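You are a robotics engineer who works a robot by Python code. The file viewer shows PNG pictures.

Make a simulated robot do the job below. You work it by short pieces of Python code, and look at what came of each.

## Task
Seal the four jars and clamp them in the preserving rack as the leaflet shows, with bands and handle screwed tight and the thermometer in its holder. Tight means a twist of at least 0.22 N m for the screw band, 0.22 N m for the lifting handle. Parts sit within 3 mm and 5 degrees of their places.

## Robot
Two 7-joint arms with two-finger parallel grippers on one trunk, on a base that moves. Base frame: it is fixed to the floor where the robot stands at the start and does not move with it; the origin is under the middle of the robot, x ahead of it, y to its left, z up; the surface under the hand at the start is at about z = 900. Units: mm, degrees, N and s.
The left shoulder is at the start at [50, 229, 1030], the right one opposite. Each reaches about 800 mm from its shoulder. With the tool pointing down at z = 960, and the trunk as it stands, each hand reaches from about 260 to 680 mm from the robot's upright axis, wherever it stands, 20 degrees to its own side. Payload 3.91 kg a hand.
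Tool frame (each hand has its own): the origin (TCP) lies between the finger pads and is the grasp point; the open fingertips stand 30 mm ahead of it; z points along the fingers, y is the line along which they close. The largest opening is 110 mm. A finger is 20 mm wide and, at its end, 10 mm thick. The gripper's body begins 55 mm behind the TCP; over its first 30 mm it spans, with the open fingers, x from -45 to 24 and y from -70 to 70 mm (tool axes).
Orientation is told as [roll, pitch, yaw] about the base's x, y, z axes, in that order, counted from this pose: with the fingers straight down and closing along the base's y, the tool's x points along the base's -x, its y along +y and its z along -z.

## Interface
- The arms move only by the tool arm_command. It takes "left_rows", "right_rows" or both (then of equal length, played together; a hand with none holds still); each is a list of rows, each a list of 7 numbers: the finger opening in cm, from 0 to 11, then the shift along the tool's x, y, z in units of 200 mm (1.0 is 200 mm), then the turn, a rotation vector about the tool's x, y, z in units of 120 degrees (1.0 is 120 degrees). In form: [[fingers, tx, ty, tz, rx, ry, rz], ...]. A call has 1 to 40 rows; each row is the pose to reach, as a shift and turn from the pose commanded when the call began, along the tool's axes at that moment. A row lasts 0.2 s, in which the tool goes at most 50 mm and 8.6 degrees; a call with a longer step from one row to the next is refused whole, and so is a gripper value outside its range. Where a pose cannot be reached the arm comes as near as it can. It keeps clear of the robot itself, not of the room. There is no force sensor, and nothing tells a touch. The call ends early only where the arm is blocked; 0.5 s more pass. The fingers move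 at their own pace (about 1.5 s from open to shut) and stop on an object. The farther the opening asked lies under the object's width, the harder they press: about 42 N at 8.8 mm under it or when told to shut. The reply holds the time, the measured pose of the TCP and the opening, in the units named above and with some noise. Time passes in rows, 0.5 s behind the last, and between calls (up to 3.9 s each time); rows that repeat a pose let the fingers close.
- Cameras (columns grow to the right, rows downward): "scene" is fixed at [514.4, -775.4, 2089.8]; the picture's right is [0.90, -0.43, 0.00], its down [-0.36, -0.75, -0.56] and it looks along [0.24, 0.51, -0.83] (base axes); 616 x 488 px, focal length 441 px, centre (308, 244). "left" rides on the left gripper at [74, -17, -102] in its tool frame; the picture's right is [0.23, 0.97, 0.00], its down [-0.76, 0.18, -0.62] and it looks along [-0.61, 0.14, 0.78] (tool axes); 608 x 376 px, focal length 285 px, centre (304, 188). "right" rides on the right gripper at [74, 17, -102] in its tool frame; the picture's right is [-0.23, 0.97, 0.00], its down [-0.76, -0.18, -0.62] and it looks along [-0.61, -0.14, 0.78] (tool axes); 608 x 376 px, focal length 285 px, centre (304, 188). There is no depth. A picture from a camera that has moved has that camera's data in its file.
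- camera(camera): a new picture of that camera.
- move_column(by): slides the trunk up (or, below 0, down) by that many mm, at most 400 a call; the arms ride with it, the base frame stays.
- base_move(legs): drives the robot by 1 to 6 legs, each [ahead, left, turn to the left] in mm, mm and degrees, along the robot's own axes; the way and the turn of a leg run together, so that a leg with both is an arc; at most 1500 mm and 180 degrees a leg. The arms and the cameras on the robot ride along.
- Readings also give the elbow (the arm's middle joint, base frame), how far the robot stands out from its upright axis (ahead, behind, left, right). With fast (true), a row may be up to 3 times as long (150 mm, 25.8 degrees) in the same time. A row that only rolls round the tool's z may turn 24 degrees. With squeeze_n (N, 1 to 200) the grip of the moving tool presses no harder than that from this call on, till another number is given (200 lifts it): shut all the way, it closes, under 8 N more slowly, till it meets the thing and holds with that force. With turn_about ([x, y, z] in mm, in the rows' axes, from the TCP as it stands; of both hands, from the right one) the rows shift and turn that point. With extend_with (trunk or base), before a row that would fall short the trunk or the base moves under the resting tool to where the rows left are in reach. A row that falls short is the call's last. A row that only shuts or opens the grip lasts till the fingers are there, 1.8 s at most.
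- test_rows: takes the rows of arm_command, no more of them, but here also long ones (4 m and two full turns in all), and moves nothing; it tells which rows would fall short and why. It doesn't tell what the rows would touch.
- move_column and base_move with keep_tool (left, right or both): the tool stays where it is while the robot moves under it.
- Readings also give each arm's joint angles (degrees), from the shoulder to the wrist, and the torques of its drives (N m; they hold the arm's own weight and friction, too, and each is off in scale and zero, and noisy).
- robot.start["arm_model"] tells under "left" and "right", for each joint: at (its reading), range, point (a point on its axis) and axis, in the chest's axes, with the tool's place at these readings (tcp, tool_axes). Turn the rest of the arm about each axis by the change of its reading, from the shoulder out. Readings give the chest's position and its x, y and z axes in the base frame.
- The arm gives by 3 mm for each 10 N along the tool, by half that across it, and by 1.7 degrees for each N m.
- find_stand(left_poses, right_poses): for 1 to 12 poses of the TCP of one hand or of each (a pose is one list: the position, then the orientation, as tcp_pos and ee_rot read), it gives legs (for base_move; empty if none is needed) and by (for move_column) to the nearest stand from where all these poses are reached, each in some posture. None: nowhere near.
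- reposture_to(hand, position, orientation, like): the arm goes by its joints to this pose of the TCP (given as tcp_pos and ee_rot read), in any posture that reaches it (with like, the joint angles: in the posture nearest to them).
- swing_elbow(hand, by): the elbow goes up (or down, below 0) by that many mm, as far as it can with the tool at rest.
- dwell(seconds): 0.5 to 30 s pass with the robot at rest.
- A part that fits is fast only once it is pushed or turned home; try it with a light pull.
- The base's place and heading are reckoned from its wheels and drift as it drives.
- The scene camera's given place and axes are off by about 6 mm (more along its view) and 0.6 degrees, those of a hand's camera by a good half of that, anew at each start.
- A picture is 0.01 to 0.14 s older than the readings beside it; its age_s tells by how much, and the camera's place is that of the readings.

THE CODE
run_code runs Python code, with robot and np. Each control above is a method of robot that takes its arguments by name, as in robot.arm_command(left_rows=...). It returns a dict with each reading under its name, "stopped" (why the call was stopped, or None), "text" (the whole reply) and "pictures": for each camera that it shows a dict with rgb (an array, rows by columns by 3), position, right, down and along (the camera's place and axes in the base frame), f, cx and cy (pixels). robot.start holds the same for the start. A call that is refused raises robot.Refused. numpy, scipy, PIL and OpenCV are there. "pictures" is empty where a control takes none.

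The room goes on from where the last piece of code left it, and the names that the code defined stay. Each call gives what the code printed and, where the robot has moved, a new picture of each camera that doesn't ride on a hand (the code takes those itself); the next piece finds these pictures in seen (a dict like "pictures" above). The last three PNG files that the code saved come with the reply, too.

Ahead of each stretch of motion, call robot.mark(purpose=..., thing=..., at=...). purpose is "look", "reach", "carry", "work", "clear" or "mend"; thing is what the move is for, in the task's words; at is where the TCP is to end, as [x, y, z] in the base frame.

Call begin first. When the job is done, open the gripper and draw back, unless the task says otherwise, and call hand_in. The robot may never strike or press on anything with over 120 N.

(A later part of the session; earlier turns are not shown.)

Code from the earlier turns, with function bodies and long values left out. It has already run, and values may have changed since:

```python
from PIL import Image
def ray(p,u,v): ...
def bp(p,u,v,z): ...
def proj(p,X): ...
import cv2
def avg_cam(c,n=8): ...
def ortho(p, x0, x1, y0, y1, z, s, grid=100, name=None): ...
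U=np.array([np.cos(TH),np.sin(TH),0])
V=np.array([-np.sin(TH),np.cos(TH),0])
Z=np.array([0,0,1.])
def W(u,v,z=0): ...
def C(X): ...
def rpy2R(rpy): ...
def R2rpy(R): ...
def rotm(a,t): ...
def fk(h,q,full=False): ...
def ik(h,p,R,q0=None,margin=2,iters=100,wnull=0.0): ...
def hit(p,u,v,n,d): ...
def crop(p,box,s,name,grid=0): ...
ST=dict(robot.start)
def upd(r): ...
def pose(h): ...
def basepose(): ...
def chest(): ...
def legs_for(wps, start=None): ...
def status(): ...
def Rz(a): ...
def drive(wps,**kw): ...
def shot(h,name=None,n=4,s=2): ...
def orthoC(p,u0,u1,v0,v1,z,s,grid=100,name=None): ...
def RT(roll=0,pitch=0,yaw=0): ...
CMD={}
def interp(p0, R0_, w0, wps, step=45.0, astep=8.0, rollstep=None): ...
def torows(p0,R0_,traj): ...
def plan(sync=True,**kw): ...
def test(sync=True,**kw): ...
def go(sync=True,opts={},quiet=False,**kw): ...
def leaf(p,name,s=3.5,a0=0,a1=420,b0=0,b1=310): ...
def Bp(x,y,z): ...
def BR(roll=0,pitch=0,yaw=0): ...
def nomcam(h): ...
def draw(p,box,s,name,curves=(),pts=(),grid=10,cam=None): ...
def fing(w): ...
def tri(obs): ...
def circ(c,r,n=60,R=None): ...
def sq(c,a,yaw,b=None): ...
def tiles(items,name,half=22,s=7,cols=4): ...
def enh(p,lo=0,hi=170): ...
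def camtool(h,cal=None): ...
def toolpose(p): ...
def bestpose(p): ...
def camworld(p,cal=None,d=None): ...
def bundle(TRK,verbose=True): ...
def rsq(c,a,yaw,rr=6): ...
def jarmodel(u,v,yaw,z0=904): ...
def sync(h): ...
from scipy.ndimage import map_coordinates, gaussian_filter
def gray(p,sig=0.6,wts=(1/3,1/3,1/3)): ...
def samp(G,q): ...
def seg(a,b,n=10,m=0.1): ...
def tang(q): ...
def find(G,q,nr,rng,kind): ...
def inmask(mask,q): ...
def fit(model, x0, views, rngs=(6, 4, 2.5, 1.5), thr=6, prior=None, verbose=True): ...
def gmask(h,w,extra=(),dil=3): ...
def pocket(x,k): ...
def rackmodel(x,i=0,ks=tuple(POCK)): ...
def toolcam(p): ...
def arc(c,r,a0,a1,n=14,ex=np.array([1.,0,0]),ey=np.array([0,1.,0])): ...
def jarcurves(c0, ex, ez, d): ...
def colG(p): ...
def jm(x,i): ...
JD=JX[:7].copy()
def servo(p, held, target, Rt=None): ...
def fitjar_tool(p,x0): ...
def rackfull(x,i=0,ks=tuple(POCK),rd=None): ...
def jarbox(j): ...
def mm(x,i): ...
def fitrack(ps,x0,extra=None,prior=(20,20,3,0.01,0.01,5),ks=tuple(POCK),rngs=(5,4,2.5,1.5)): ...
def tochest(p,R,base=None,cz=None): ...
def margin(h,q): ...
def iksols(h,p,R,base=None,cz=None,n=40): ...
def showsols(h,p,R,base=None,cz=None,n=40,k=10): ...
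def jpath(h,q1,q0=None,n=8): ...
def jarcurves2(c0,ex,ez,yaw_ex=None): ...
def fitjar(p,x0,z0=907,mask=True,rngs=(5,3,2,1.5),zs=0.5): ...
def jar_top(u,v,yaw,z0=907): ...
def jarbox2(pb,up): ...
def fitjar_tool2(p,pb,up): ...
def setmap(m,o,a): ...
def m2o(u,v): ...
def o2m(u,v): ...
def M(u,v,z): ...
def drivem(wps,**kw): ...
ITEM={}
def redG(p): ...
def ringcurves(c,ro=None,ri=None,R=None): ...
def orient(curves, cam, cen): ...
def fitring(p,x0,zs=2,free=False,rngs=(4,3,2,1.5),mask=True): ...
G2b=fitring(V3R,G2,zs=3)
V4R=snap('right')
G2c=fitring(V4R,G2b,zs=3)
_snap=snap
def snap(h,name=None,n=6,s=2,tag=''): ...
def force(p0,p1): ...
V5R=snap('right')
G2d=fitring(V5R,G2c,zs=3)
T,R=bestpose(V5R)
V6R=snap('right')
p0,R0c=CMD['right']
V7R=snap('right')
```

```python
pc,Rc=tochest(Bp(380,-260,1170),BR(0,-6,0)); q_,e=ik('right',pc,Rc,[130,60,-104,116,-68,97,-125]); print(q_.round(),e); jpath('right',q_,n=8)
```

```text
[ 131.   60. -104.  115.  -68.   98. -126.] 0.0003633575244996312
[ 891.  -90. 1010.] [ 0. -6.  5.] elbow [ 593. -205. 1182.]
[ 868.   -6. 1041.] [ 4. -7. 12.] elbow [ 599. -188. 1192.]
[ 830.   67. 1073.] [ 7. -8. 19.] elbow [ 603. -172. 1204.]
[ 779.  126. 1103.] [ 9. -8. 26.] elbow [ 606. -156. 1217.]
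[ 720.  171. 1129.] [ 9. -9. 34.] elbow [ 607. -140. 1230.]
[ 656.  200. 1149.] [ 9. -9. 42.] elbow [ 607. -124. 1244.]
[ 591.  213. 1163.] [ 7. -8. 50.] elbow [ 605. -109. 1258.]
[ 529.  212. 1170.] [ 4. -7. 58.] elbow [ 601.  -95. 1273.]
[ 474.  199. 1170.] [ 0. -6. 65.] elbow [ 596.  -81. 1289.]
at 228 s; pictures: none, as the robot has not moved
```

```python
wps=[dict(p=W(740,5,1045),R=RT(0,-8,22)),dict(p=W(600,120,1060),R=RT(0,-8,45)),dict(p=Bp(390,-240,1110),R=BR(0,-6,0))]
r=test(sync=False,right=wps)
assert 'every row' in r['text']
go(sync=False,right=wps)
robot.mark(purpose='reach',thing='rubber ring',at=W(889,-6,937).tolist())
drive([(76,-40,-62)])
V1L=snap('left','l.png'); V8R=snap('right')
```

```text
14 rows: every row is in reach
right n 14 t 230.9 at [ 463.5  218.  1110.1] err [3.1 1.4 0.1] [-0.13 -0.05 -0.11] w 50.2 q [120.1, 59.2, -101.6, 118.1, -74.9, 92.7, -121.7] cz 1179.5
legs [[-2.0, -6.8, -126.85]]
t 236.6 base uvh [ 76.2 -43.4] -63.55 chest z 1178.7 out [435.0, 295.0, 571.0, 550.0]
  left [ 491.9 -213.9 1191.1] [ -0.1   0.1 -43.6] w 72.1 q [130.6, 67.3, -96.4, 115.7, -61.4, 110.6, -107.3]
  right [  36.5 -508.  1110.4] [ -0.1  -6.  -63.8] w 50.2 q [120.1, 59.3, -101.6, 118.1, -75.0, 92.6, -121.7]
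at 237 s; pictures: scene, l.png
```

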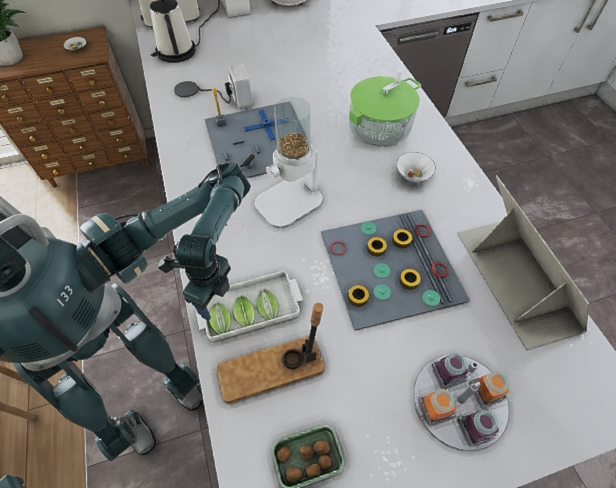

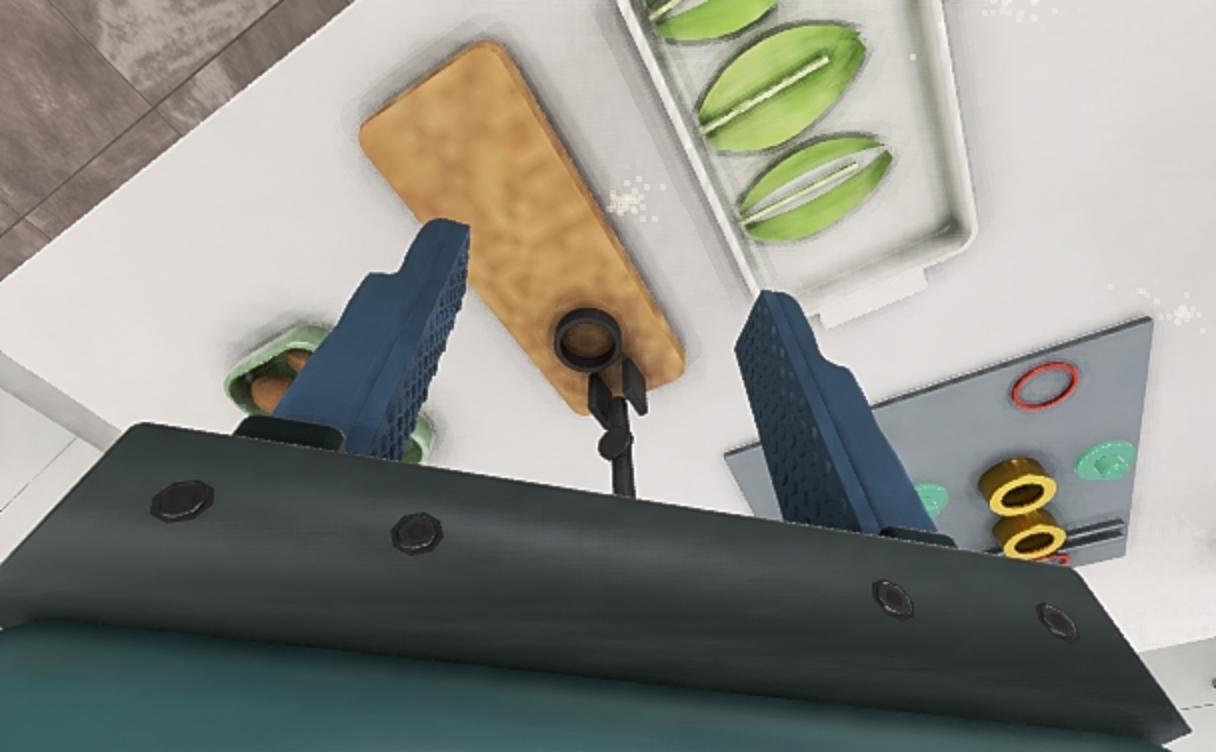

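```python
RO,RI=25.6,22.0
g=C(bp(camworld(V1L),523,193.5,910)); print(g); G1=fitring(V1L,g,zs=0.1,rngs=(3,2,1.5))
sync('left'); Rg=RT(0,0,-8)
wps=[dict(p=W(640,-90,1110),R=RT(0,-8,-25),w=66),dict(p=W(G1[0]-20,G1[1],1020),R=RT(0,-3,-8))]
r=test(sync=False,left=wps+[dict(p=W(G1[0],G1[1],937),R=Rg)])
assert 'every row' in r['text']
go(sync=False,left=wps); V2L=snap('left')
c=camworld(V2L); G1=fitring(V2L,G1,zs=0.1,rngs=(10,6,4,2,1.5))
draw(c,(150,0,500,220),4,'a.png',[P for P,k in ringcurves(W(*G1[:3]))]);
```

```text
[889.49045293 -10.58583985 910.        ]
fit [891.09 -11.03 910.    25.61  21.99] n 94 of 98 med 0.44 inl 0.73
13 rows: every row is in reach
left n 11 t 239.2 at [ 871.7   -7.7 1021. ] err [0.6 3.3 1. ] [0.03 0.2  0.05] w 66.2 q [107.0, 87.9, -100.9, 54.4, -94.2, 92.8, -158.2] cz 1178.7
fit [889.66 -11.04 910.04  25.61  22.  ] n 97 of 98 med 0.15 inl 0.94
at 239 s; pictures: scene, a.png
```

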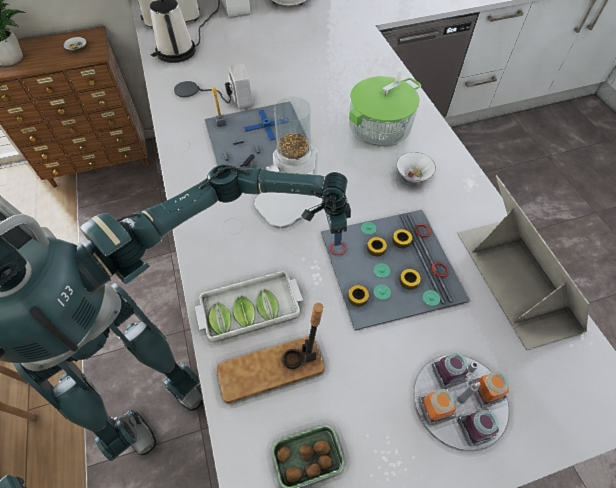

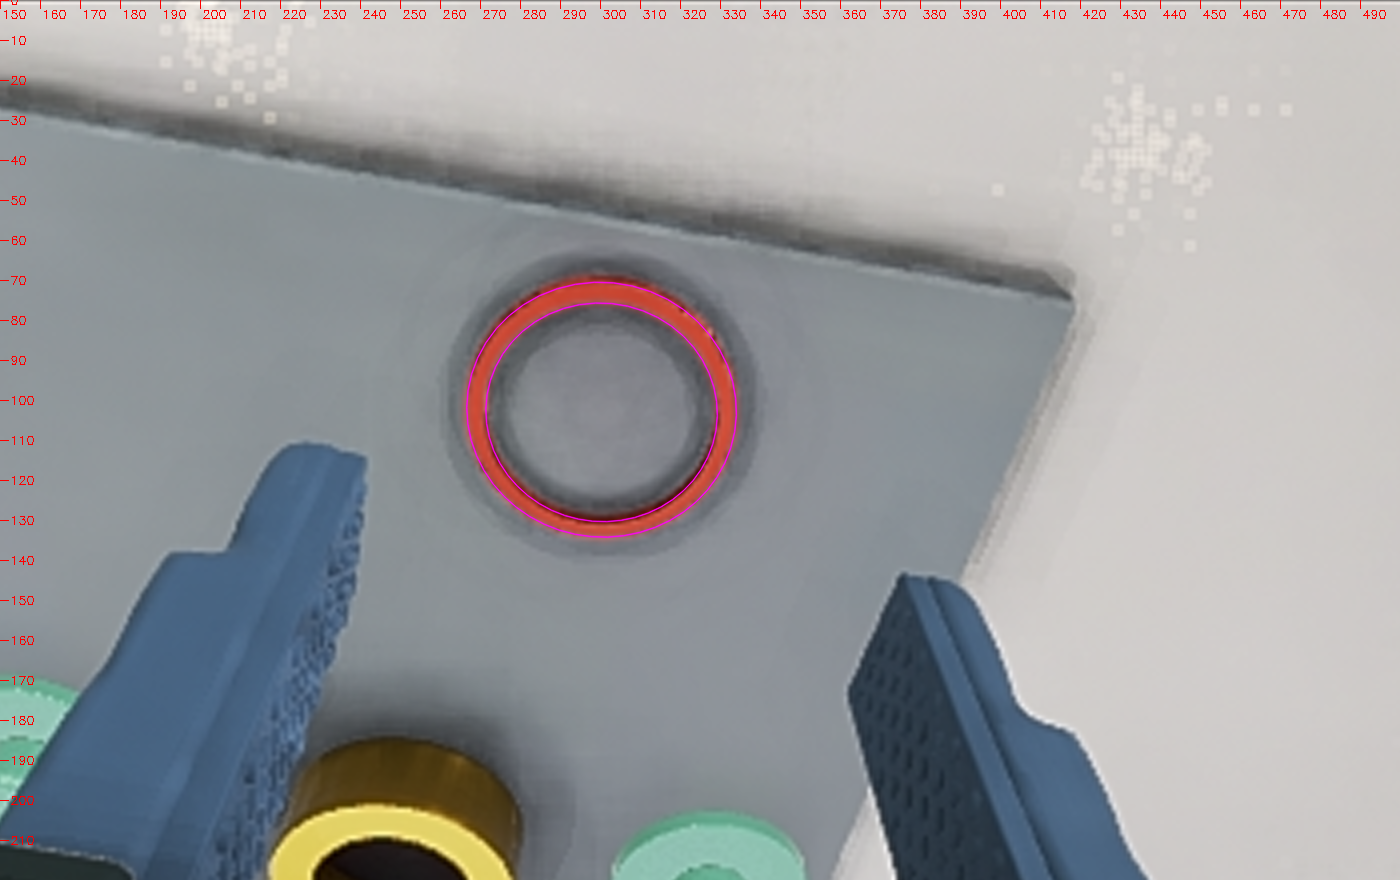

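```python
sync('left'); Rg=RT(0,0,-3)
go(sync=False,left=[dict(p=W(G1[0],G1[1],965),R=Rg,n=2),dict(p=W(G1[0],G1[1],942),n=2),dict(p=W(G1[0],G1[1],936.3),n=1),dict(n=1)])
V3L=snap('left'); G1b=fitring(V3L,G1,zs=3); T,R=bestpose(V3L); print('ring top centre in tool',(R.T@(W(*G1b[:3])-T)).round(1),C(T),force(V2L,V3L))
draw(camworld(V3L),(200,60,420,210),6,'a.png',[P for P,k in ringcurves(W(*G1b[:3]))]);
```

```text
left n 6 t 240.6 at [889.5 -14.5 937.9] err [-0.2 -3.4  1.6] [-0.02 -0.4  -0.45] w 66.2 q [95.2, 78.7, -113.7, 38.5, -74.8, 79.0, -161.7] cz 1178.8
fit [889.25 -10.69 909.47  25.6   22.28] n 92 of 98 med 0.19 inl 0.9
ring top centre in tool [ 0.6  4.2 28.1] [889.3632363  -14.9333284  937.59696472] [-0.7 -4.8 -1.6]
at 241 s; pictures: scene, a.png
```

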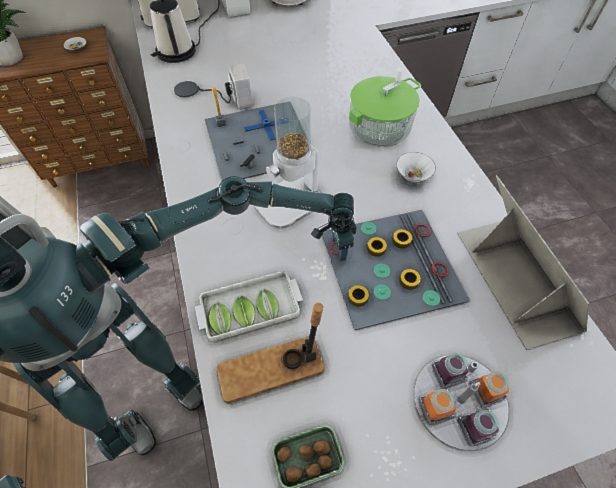

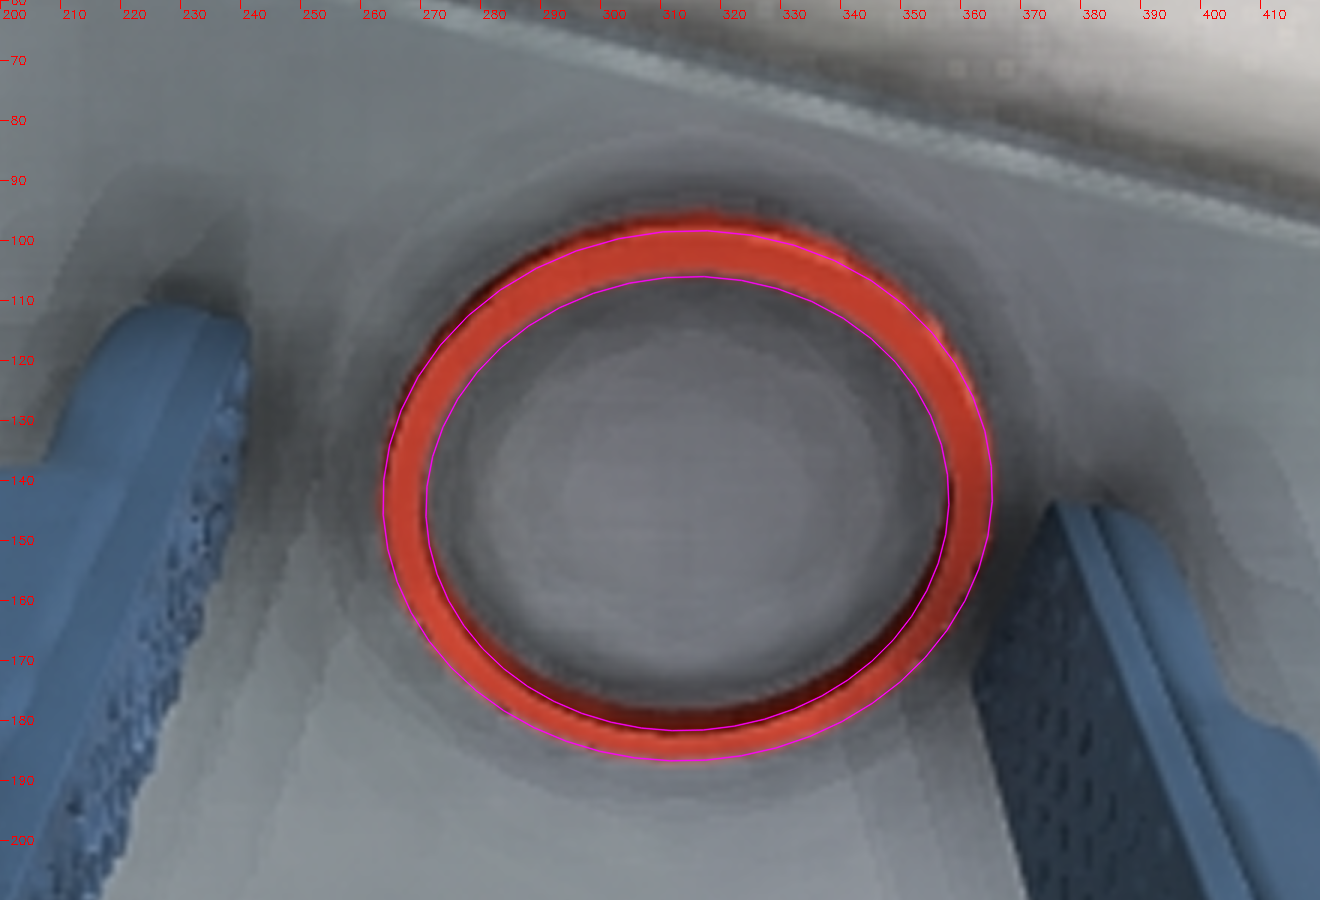

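```python
p0,R0c=CMD['left']
go(sync=False,left=[dict(p=p0+R0c@[0,3.5,0]-Z*0.8,n=1),dict(w=30,n=5)],opts=dict(squeeze_n=15))
V4L=snap('left'); print(force(V3L,V4L))
p0,R0c=CMD['left']
robot.mark(purpose='carry',thing='rubber ring',at=Bp(390,240,1110).tolist())
if 47<ST['left_width']<55:
    go(sync=False,left=[dict(p=p0+Z*10,n=1),dict(p=p0+Z*70-U*30,n=2),dict(p=W(720,-60,1045),R=RT(0,-5,-20)),dict(p=W(580,-160,1070),R=RT(0,-5,-40)),dict(p=Bp(390,240,1110),R=BR(0,0,20))])
V5L=snap('left')
Image.fromarray(np.hstack([crop(V4L,(220,70,390,210),4.5,None),crop(V5L,(220,70,390,210),4.5,None)])).save('a.png')
```

```text
left n 6 t 243.1 at [890.2 -11.7 938.4] err [ 0.4 -4.1  2.9] [-0.01 -0.2  -0.25] w 49.9 q [95.0, 78.8, -113.5, 38.2, -74.7, 79.2, -162.0] cz 1178.2
[ 1.8 -1.   0.7]
left n 15 t 247.2 at [ 465.8 -285.8 1106.1] err [ 1.1 -0.1 -3.9] [-0.28 -0.15 -0.  ] w 49.9 q [115.5, 57.9, -97.6, 115.4, -72.0, 96.7, -102.4] cz 1178.5
at 247 s; pictures: scene, a.png
```

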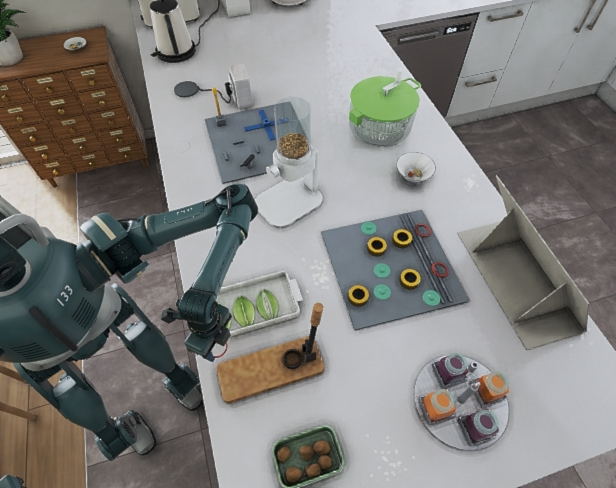

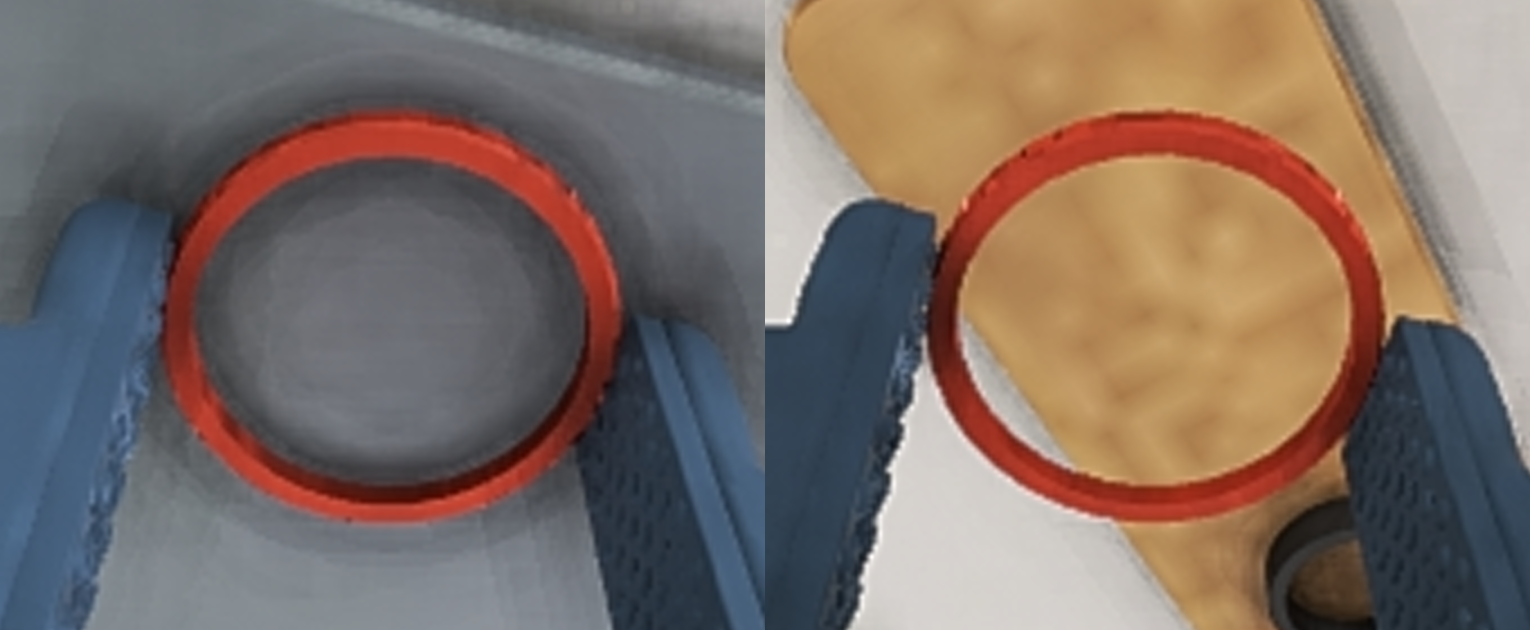

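```python
setmap(ITEM['ring1'],G1b[:2],-1.5)
robot.mark(purpose='carry',thing='rubber rings',at=M(1091,-450,1030).tolist())
drivem([(90,-760,-20),(450,-1130,60),(1085,-1050,90)])
K1L=snap('left','l.png');K1R=snap('right','r.png')
```

```text
legs [[454.5, -593.6, 42.05], [230.0, -511.4, 80.0], [244.4, -599.5, 30.0]]
t 263.1 base uvh [  998.3 -1088.1] 89.35 chest z 1179.7 out [439.0, 295.0, 544.0, 550.0]
  left [ 764.2 -692.1 1107.7] [  0.3  -0.2 109. ] w 49.9 q [115.5, 57.5, -97.7, 115.1, -72.0, 97.1, -102.4]
  right [1247.5 -694.4 1110.5] [-0.1 -6.  88.6] w 50.2 q [120.1, 59.3, -101.6, 118.2, -75.0, 92.5, -121.7]
map [ 1085. -1051.]
at 263 s; pictures: scene, l.png, r.png
```

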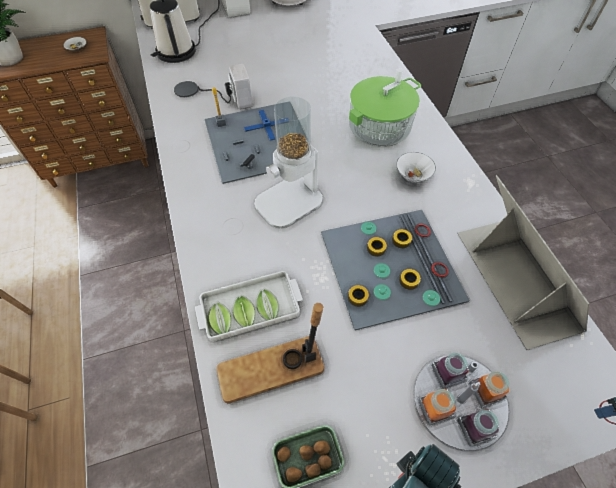

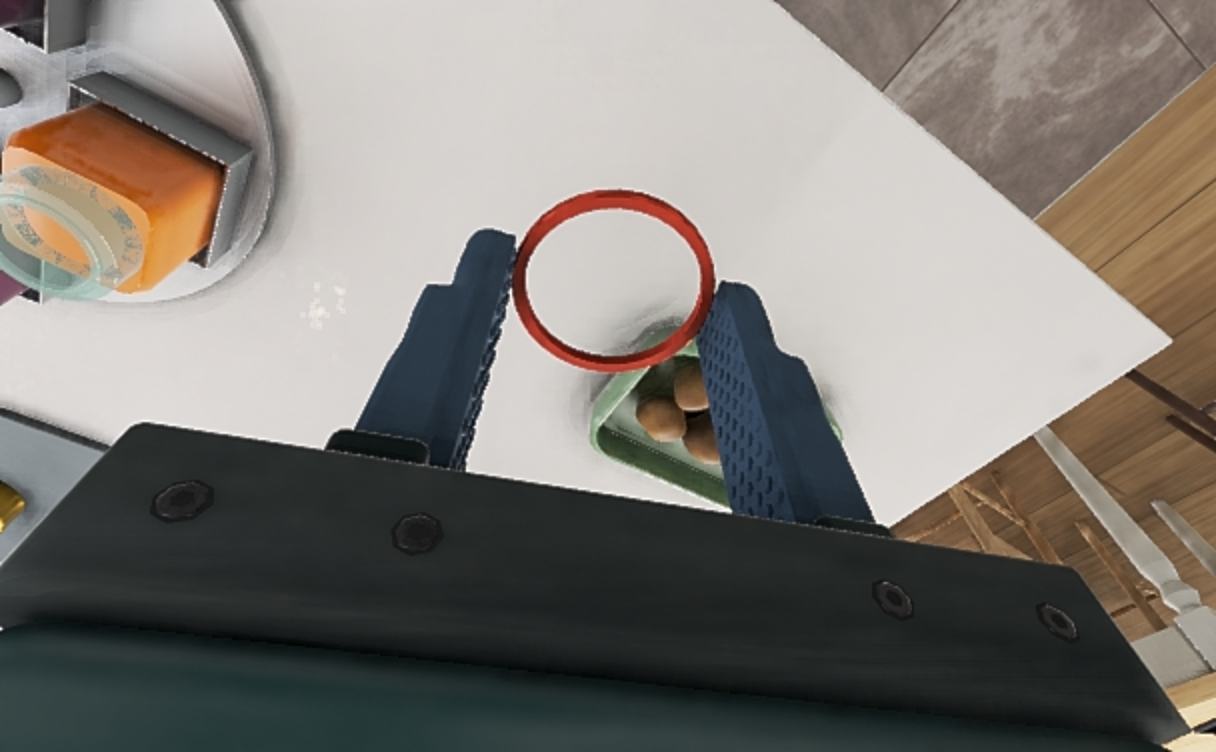

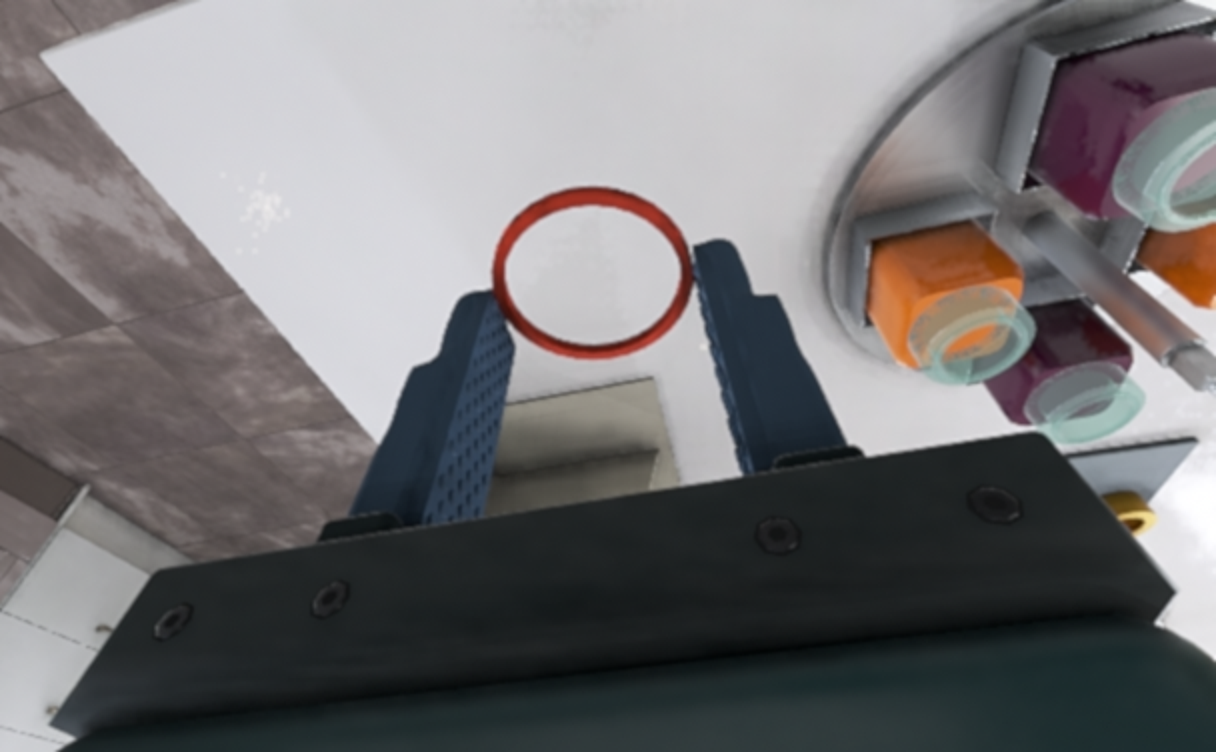

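```python
g=C(bp(camworld(K1R),521,113,907)); print(g,C(bp(camworld(K1L),0,44,907)),m2o(*ITEM['rack']))
RX=fitrack([K1R],[g[0],g[1],-1.5,74.2,32.7,930.5],rngs=(7,5,4,2.5,1.5)); RXL=fitrack([K1L],RX,rngs=(5,4,2.5,1.5))
a=draw(camworld(K1R),(400,0,608,230),4,None,[P for P,k in rackfull(RX)]); b=draw(camworld(K1L),(0,0,170,230),4,None,[P for P,k in rackfull(RXL)])
Image.fromarray(np.hstack([a,b])).save('a.png')
def axes_from_up(up):
    up=np.asarray(up,float)/np.linalg.norm(up); return up
def ringsil(cb,up,cam,ro,ri,th):
    ex=cam['position']-cb; ex=ex-up*(ex@up); ex/=np.linalg.norm(ex); ey=np.cross(up,ex)
    A=lambda r,h,a0,a1,n=24:(arc(cb+up*h,r,a0,a1,n,ex,ey),'edge')
    return [A(ro,0,-70,70),A(ro,th,110,250),A(ri,th,-75,75),A(ri,0,115,245)]
def upvec(a,b): return rotm([0,1.,0],np.radians(a))@rotm([1.,0,0],np.radians(b))@np.array([0,0,-1.])
def satG(p):
    a=p['rgb'].astype(float); return gaussian_filter(a[...,1]+a[...,2],0.5)/2
RG=[25.6,22.0,3.0]
def fitring_tool(p,x0,free=False,G=None):
    c=toolcam(p)
    m=lambda x,i: ringsil(np.array(x[:3]),upvec(x[3],x[4]),c,*x[5:8])
    return fit(m,list(x0[:5])+RG,[(c,satG(p) if G is None else G,gmask(p['h'],p['w'],[],0))],rngs=(3,2,1.5),thr=15,prior=[3,3,0.3 if free else 2,2,0.5]+([1,1,1] if free else [.01,.01,.01]))
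xr=fitring_tool(K1R,[3,0,30.7,6,0],True); xl=fitring_tool(K1L,[0.5,0,30.2,0,0],True)
a=draw(toolcam(K1R),(235,85,360,190),6,None,[P for P,k in ringsil(xr[:3],upvec(*xr[3:5]),toolcam(K1R),*xr[5:])]);b=draw(toolcam(K1L),(245,85,370,190),6,None,[P for P,k in ringsil(xl[:3],upvec(*xl[3:5]),toolcam(K1L),*xl[5:])])
Image.fromarray(np.hstack([a,b])).save('b.png')
```

```text
[1010.79987331 -545.96519548  907.        ] [1014.11104534 -546.21108972  907.        ] [1017.83941144 -562.24215778]
fit [1013.13 -547.83   -0.46   74.2    32.7   930.1 ] n 130 of 359 med 0.36 inl 0.88
fit [1013.65 -548.52   -0.3    74.2    32.7   930.5 ] n 86 of 359 med 0.28 inl 0.95
fit [ 5.05 -0.29 30.71  6.12 -0.35 25.34 22.44  2.96] n 94 of 96 med 0.08 inl 1.0
fit [ 0.79  0.05 30.2   0.52  0.18 25.32 22.21  3.06] n 90 of 96 med 0.1 inl 0.99
at 263 s; pictures: a.png, b.png
```

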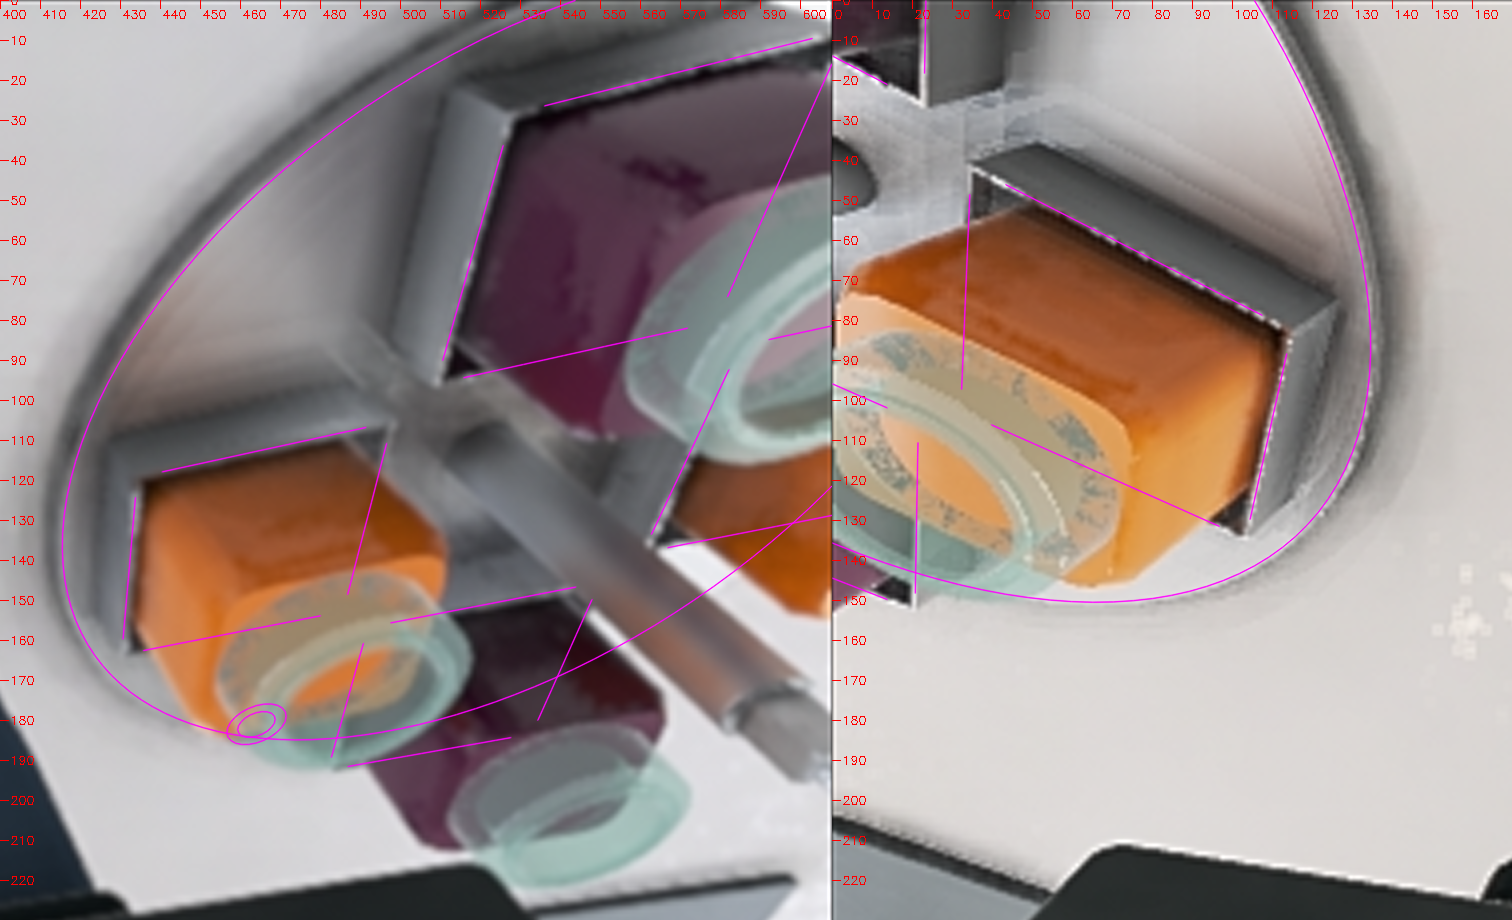

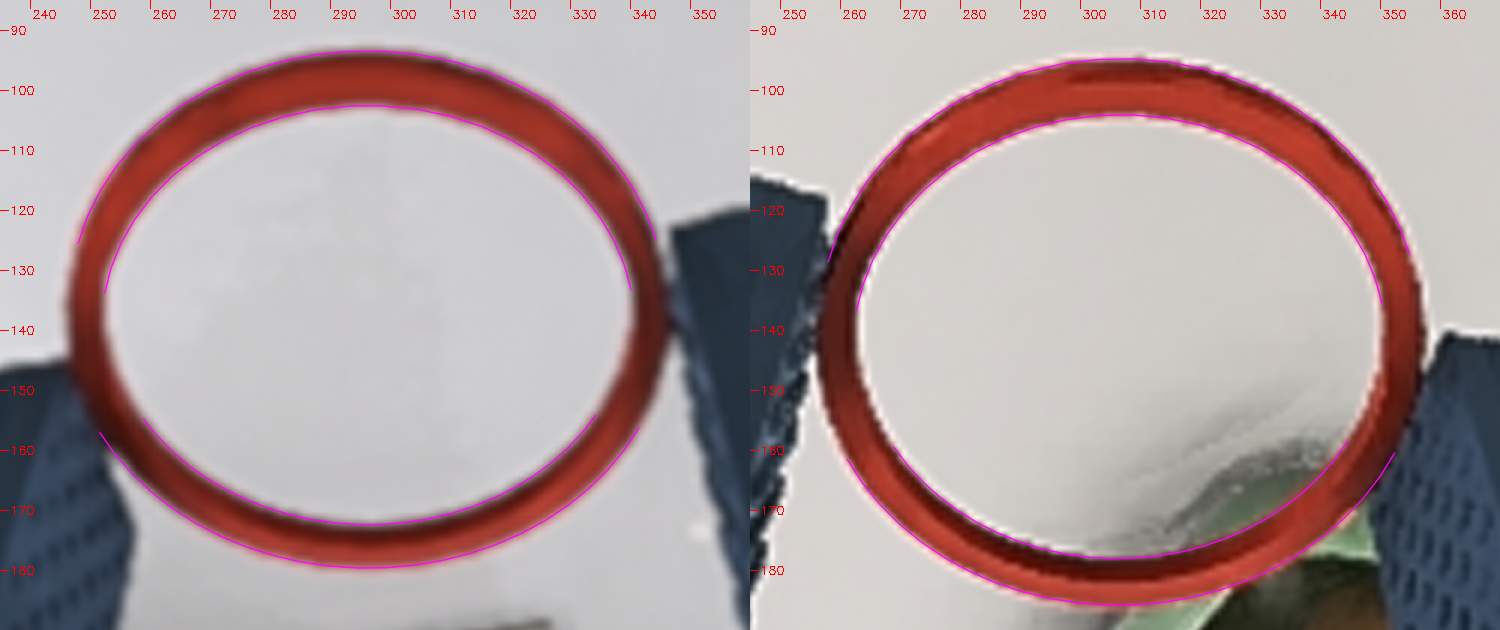

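```python
RG=[25.33,22.3,3.0]; RX=(RX+RXL)/2
setmap(ITEM['rack'],RX[:2],RX[2])
def level(up_tool,yaw):
    # tool orientation with the given tool-frame up vector vertical, at this counter yaw
    R=RT(0,0,yaw); a=R@up_tool; ax=np.cross(a,Z); s=np.linalg.norm(ax)
    return R if s<1e-9 else rotm(ax/s,np.arcsin(s) if a@Z>0 else np.pi-np.arcsin(s))@R
def ringbox(x): return [x[:3]+np.array([27*np.cos(t),27*np.sin(t),z]) for t in np.linspace(0,6.28,16) for z in(-4,1)]
sync('right'); Rg=level(upvec(xr[3],0),90); T=pocket(RX,'+v'); P=T+Z*1007-Rg@xr[:3]
wps=[dict(p=P+Z*70+U*90-V*50,R=Rg),dict(p=P+Z*35+U*5,n=3),dict(p=P,n=2),dict(n=1)]
r=test(sync=False,right=wps); assert 'every row' in r['text']
robot.mark(purpose='carry',thing='rubber ring',at=(P-Z*13).tolist())
go(sync=False,right=wps); K2R=snap('right','r.png')
crop(K2R,(215,50,385,220),6,'a.png',10);
```

```text
11 rows: every row is in reach
right n 11 t 265.5 at [1013.2 -472.2 1037.1] err [-0.4  0.  -1. ] [ 0.18 -0.3  -0.18] w 50.2 q [99.0, -4.4, -101.8, 37.2, -78.8, 85.1, -139.7] cz 1179.4
at 266 s; pictures: scene, r.png, a.png
```

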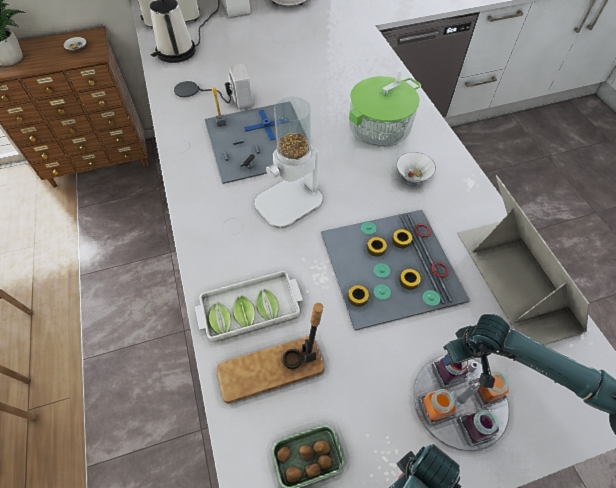

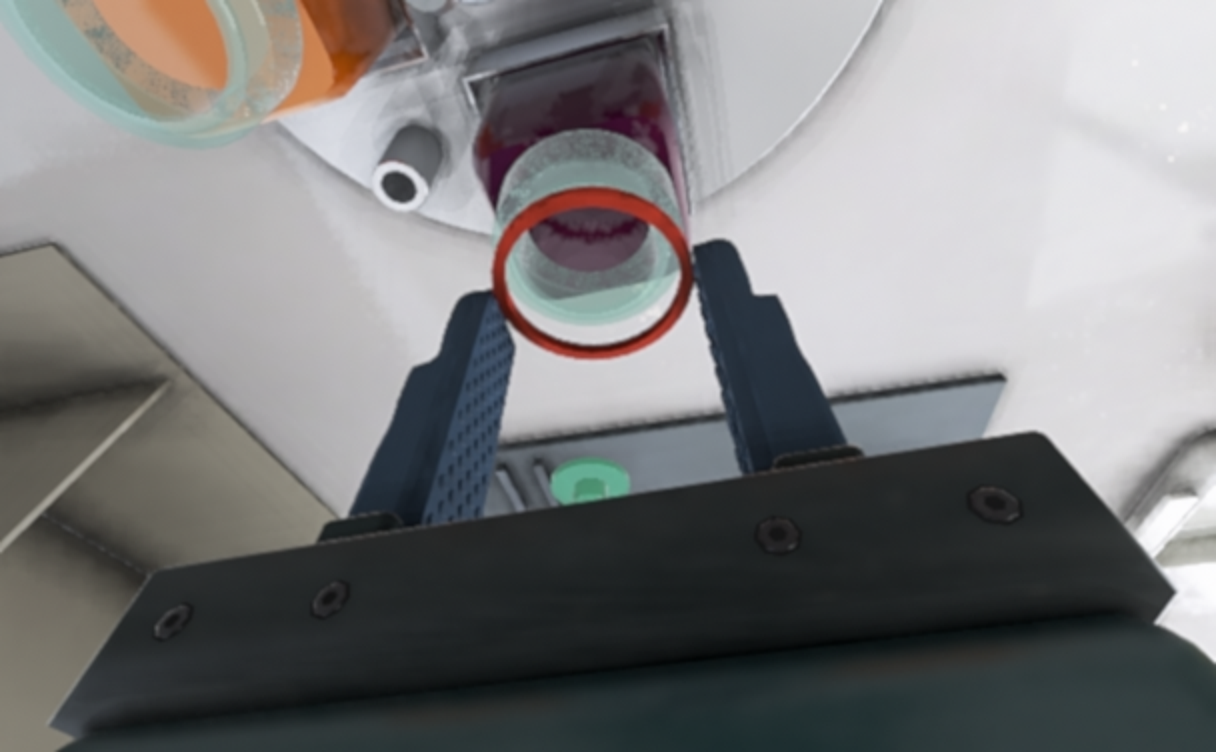

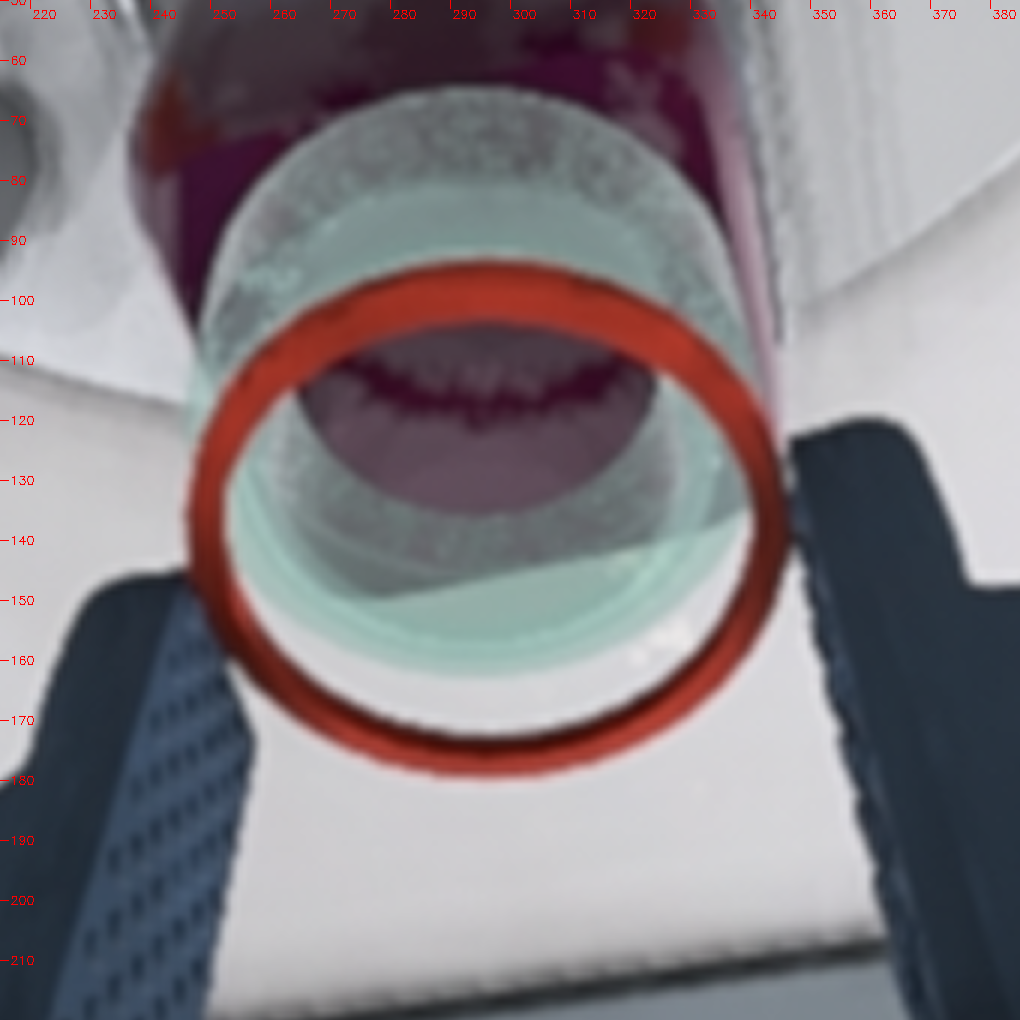

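```python
def redmask(p,dil=2):
    a=p['rgb'].astype(float); m=((a[...,0]>1.9*a[...,1]+5)&(a[...,0]>1.9*a[...,2]+5)&(a[...,1]<1.75*a[...,2]+12)&(a[...,1]>0.8*a[...,2])).astype(np.uint8)
    return cv2.dilate(m,np.ones((2*dil+1,2*dil+1),np.uint8))>0
def ringmask(p,x,dil=2):
    c=toolcam(p); m=np.zeros((376,608),np.uint8); up=upvec(x[3],x[4]); ex=np.cross([0,1.,0],up); ex/=np.linalg.norm(ex); ey=np.cross(up,ex)
    for t in np.linspace(0,360,73)[:-1]:
        P=np.vstack([arc(x[:3]+up*h,r,t,t+5,2,ex,ey) for r in RG[:2] for h in(0,3)])
        cv2.fillConvexPoly(m,cv2.convexHull(np.round(proj(c,P)-0.5).astype(np.int32)),1)
    return cv2.dilate(m,np.ones((2*dil+1,2*dil+1),np.uint8))>0
def jarcurves3(c0,ex,ez):
    r1,r2,r3,h1,h2,h3,a=JD; ey=np.cross(ez,ex)
    A=lambda r,h,a0,a1,n=14:(arc(c0+ez*h,r,a0,a1,n,ex,ey),'edge')
    return [A(r1,h1,-65,65,26),A(r3,h1,130,230,20),A(r3,h3,-50,50),A(r1,h2,85,275,38)]
def fitjar3(p,x0,z0,mask,zs=1.0,rngs=(4,3,2,1.5)):
    c=camworld(p)
    def m(x,i):
        c0=W(*x[:3]); ex=c['position']-c0; ex[2]=0; ex/=np.linalg.norm(ex); return jarcurves3(c0,ex,Z)
    x=fit(m,[x0[0],x0[1],z0],[(c,gray(p,0.5,(0.5,0.5,0)),mask|gmask(p['h'],p['w'],[],1))],rngs=rngs,thr=4,prior=[10,10,zs])
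    return x,[P for P,k in m(x,0)]
RXa=fitrack([K2R],RX,ringbox(xr)); 
xr=fitring_tool(K2R,xr)
J,cv=fitjar3(K2R,C(pocket(RXa,'+v')),RXa[5]-24,ringmask(K2R,xr),zs=3); print(C(pocket(RXa,'+v')))
draw(camworld(K2R),(215,50,385,220),6,'a.png',cv)
d,dR=servo(K2R,xr[:3],W(J[0],J[1],J[2]+91)); print(C(d))
```

```text
fit [1013.21 -548.66   -0.15   74.2    32.7   931.07] n 94 of 359 med 0.16 inl 0.89
fit [ 5.22 -0.24 30.39  6.02 -0.36 25.33 22.3   3.  ] n 80 of 96 med 0.16 inl 1.0
fit [1014.04 -474.39  906.15] n 69 of 98 med 0.16 inl 1.0
[1013.40650838 -474.46122007    0.        ]
[ 1.04946189 -0.33681132 -9.32199382]
at 266 s; pictures: a.png
```

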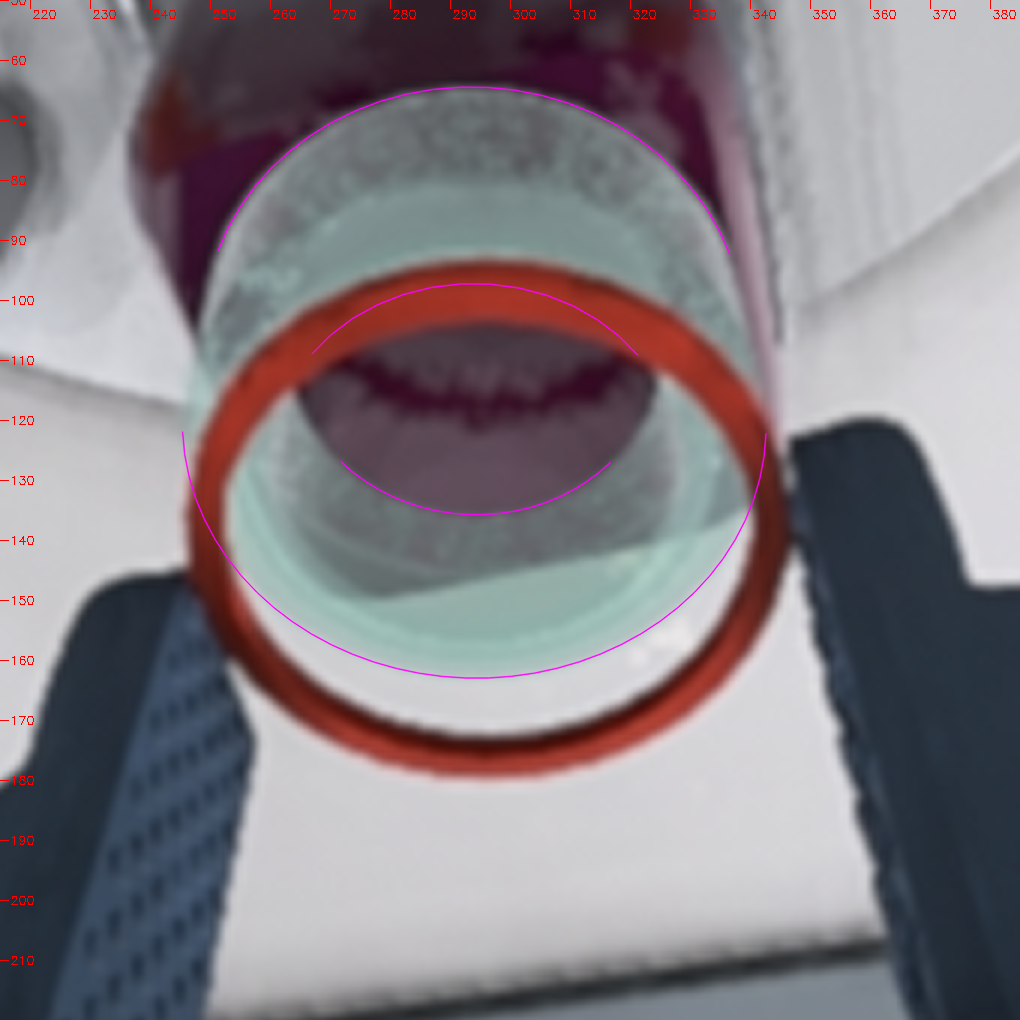

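```python
def ringstate(p,x,J):
    x=fitring_tool(p,x); J,cv=fitjar3(p,J,J[2],ringmask(p,x),zs=3,rngs=(3,2,1.5))
    T,R=bestpose(p); e=T+R@x[:3]-W(*J); print('ring bottom over jar bottom centre',C(e).round(2),'tilt',np.degrees(np.arccos((R@upvec(x[3],x[4]))@Z)).round(1))
    return x,J,cv,e
p0,R0c=CMD['right']
go(sync=False,right=[dict(p=p0+d+Z*0.5,n=2)])
K3R=snap('right'); xr,J,cv,e=ringstate(K3R,xr,J)
draw(camworld(K3R),(215,50,385,220),6,'a.png',cv);
```

```text
right n 2 t 266.2 at [1013.7 -473.1 1028.7] err [-1.  -0.6 -0.5] [ 0.18 -0.2  -0.17] w 50.2 q [98.3, -3.7, -102.1, 38.5, -79.2, 84.1, -139.1] cz 1179.4
fit [ 5.18 -0.25 30.51  5.91 -0.33 25.33 22.3   3.  ] n 94 of 96 med 0.16 inl 1.0
fit [1013.75 -475.03  906.65] n 59 of 98 med 0.12 inl 1.0
ring bottom over jar bottom centre [ 0.14  0.21 91.24] tilt 0.4
at 266 s; pictures: scene, a.png
```

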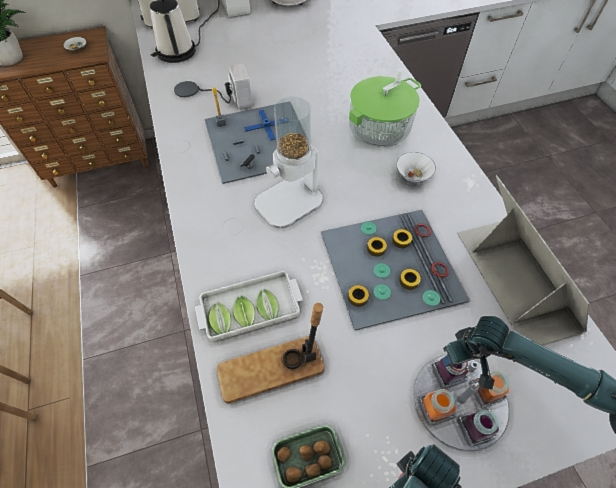

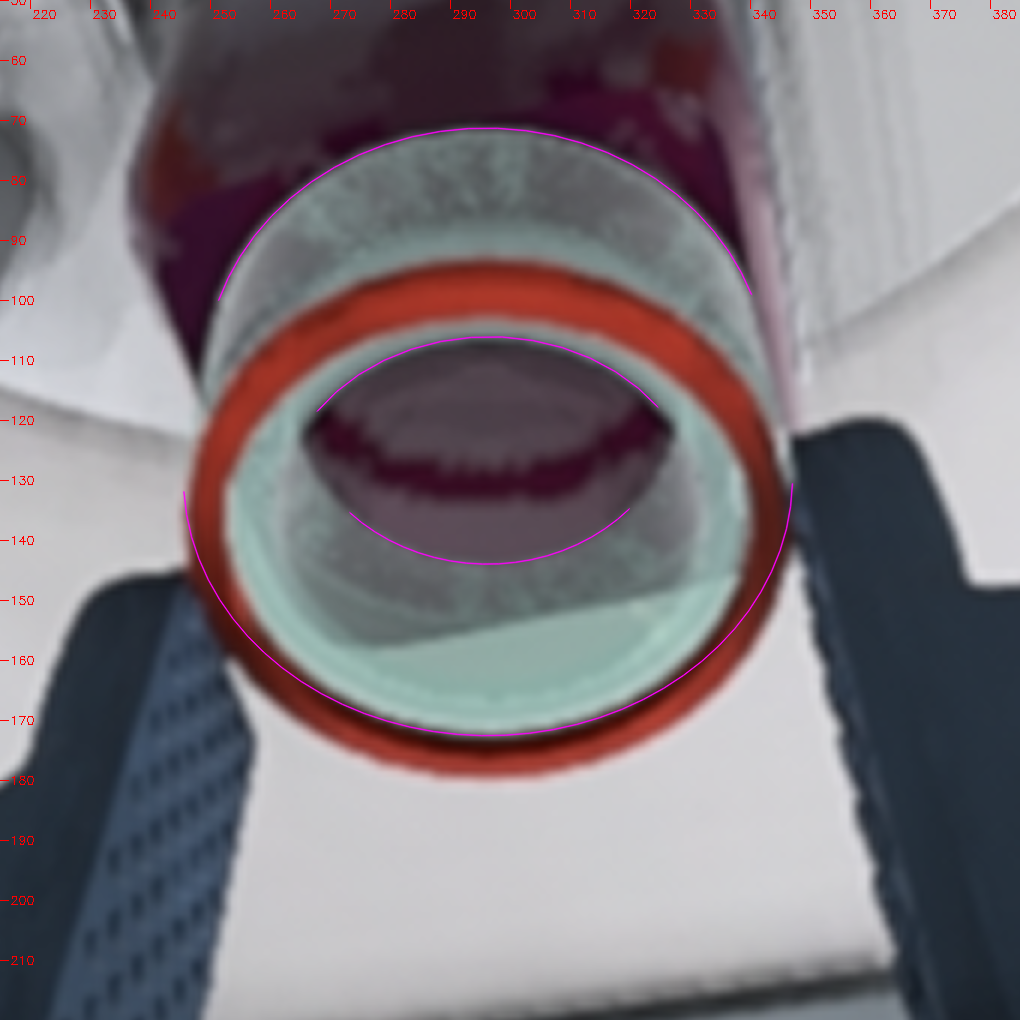

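```python
p0,R0c=CMD['right']
go(sync=False,right=[dict(p=p0-e*[1,1,0]-Z*5.0,n=2)])
K4R=snap('right'); xr,J,cv,e=ringstate(K4R,xr,J); print(force(K3R,K4R))
draw(camworld(K4R),(215,50,385,220),6,'a.png',cv);
```

```text
right n 2 t 266.8 at [1013.6 -472.5 1027.2] err [-0.9  0.2  3. ] [ 0.28 -0.1  -0.26] w 50.2 q [98.1, -3.6, -102.1, 38.6, -79.3, 83.8, -139.1] cz 1179.6
fit [ 5.27 -0.23 30.17  5.99 -0.42 25.33 22.3   3.  ] n 93 of 96 med 0.21 inl 1.0
fit [1013.65 -474.63  907.3 ] n 60 of 98 med 0.14 inl 1.0
ring bottom over jar bottom centre [ 0.37 -0.06 89.26] tilt 0.5
[ 0.4 -0.9  6.6]
at 267 s; pictures: scene, a.png
```

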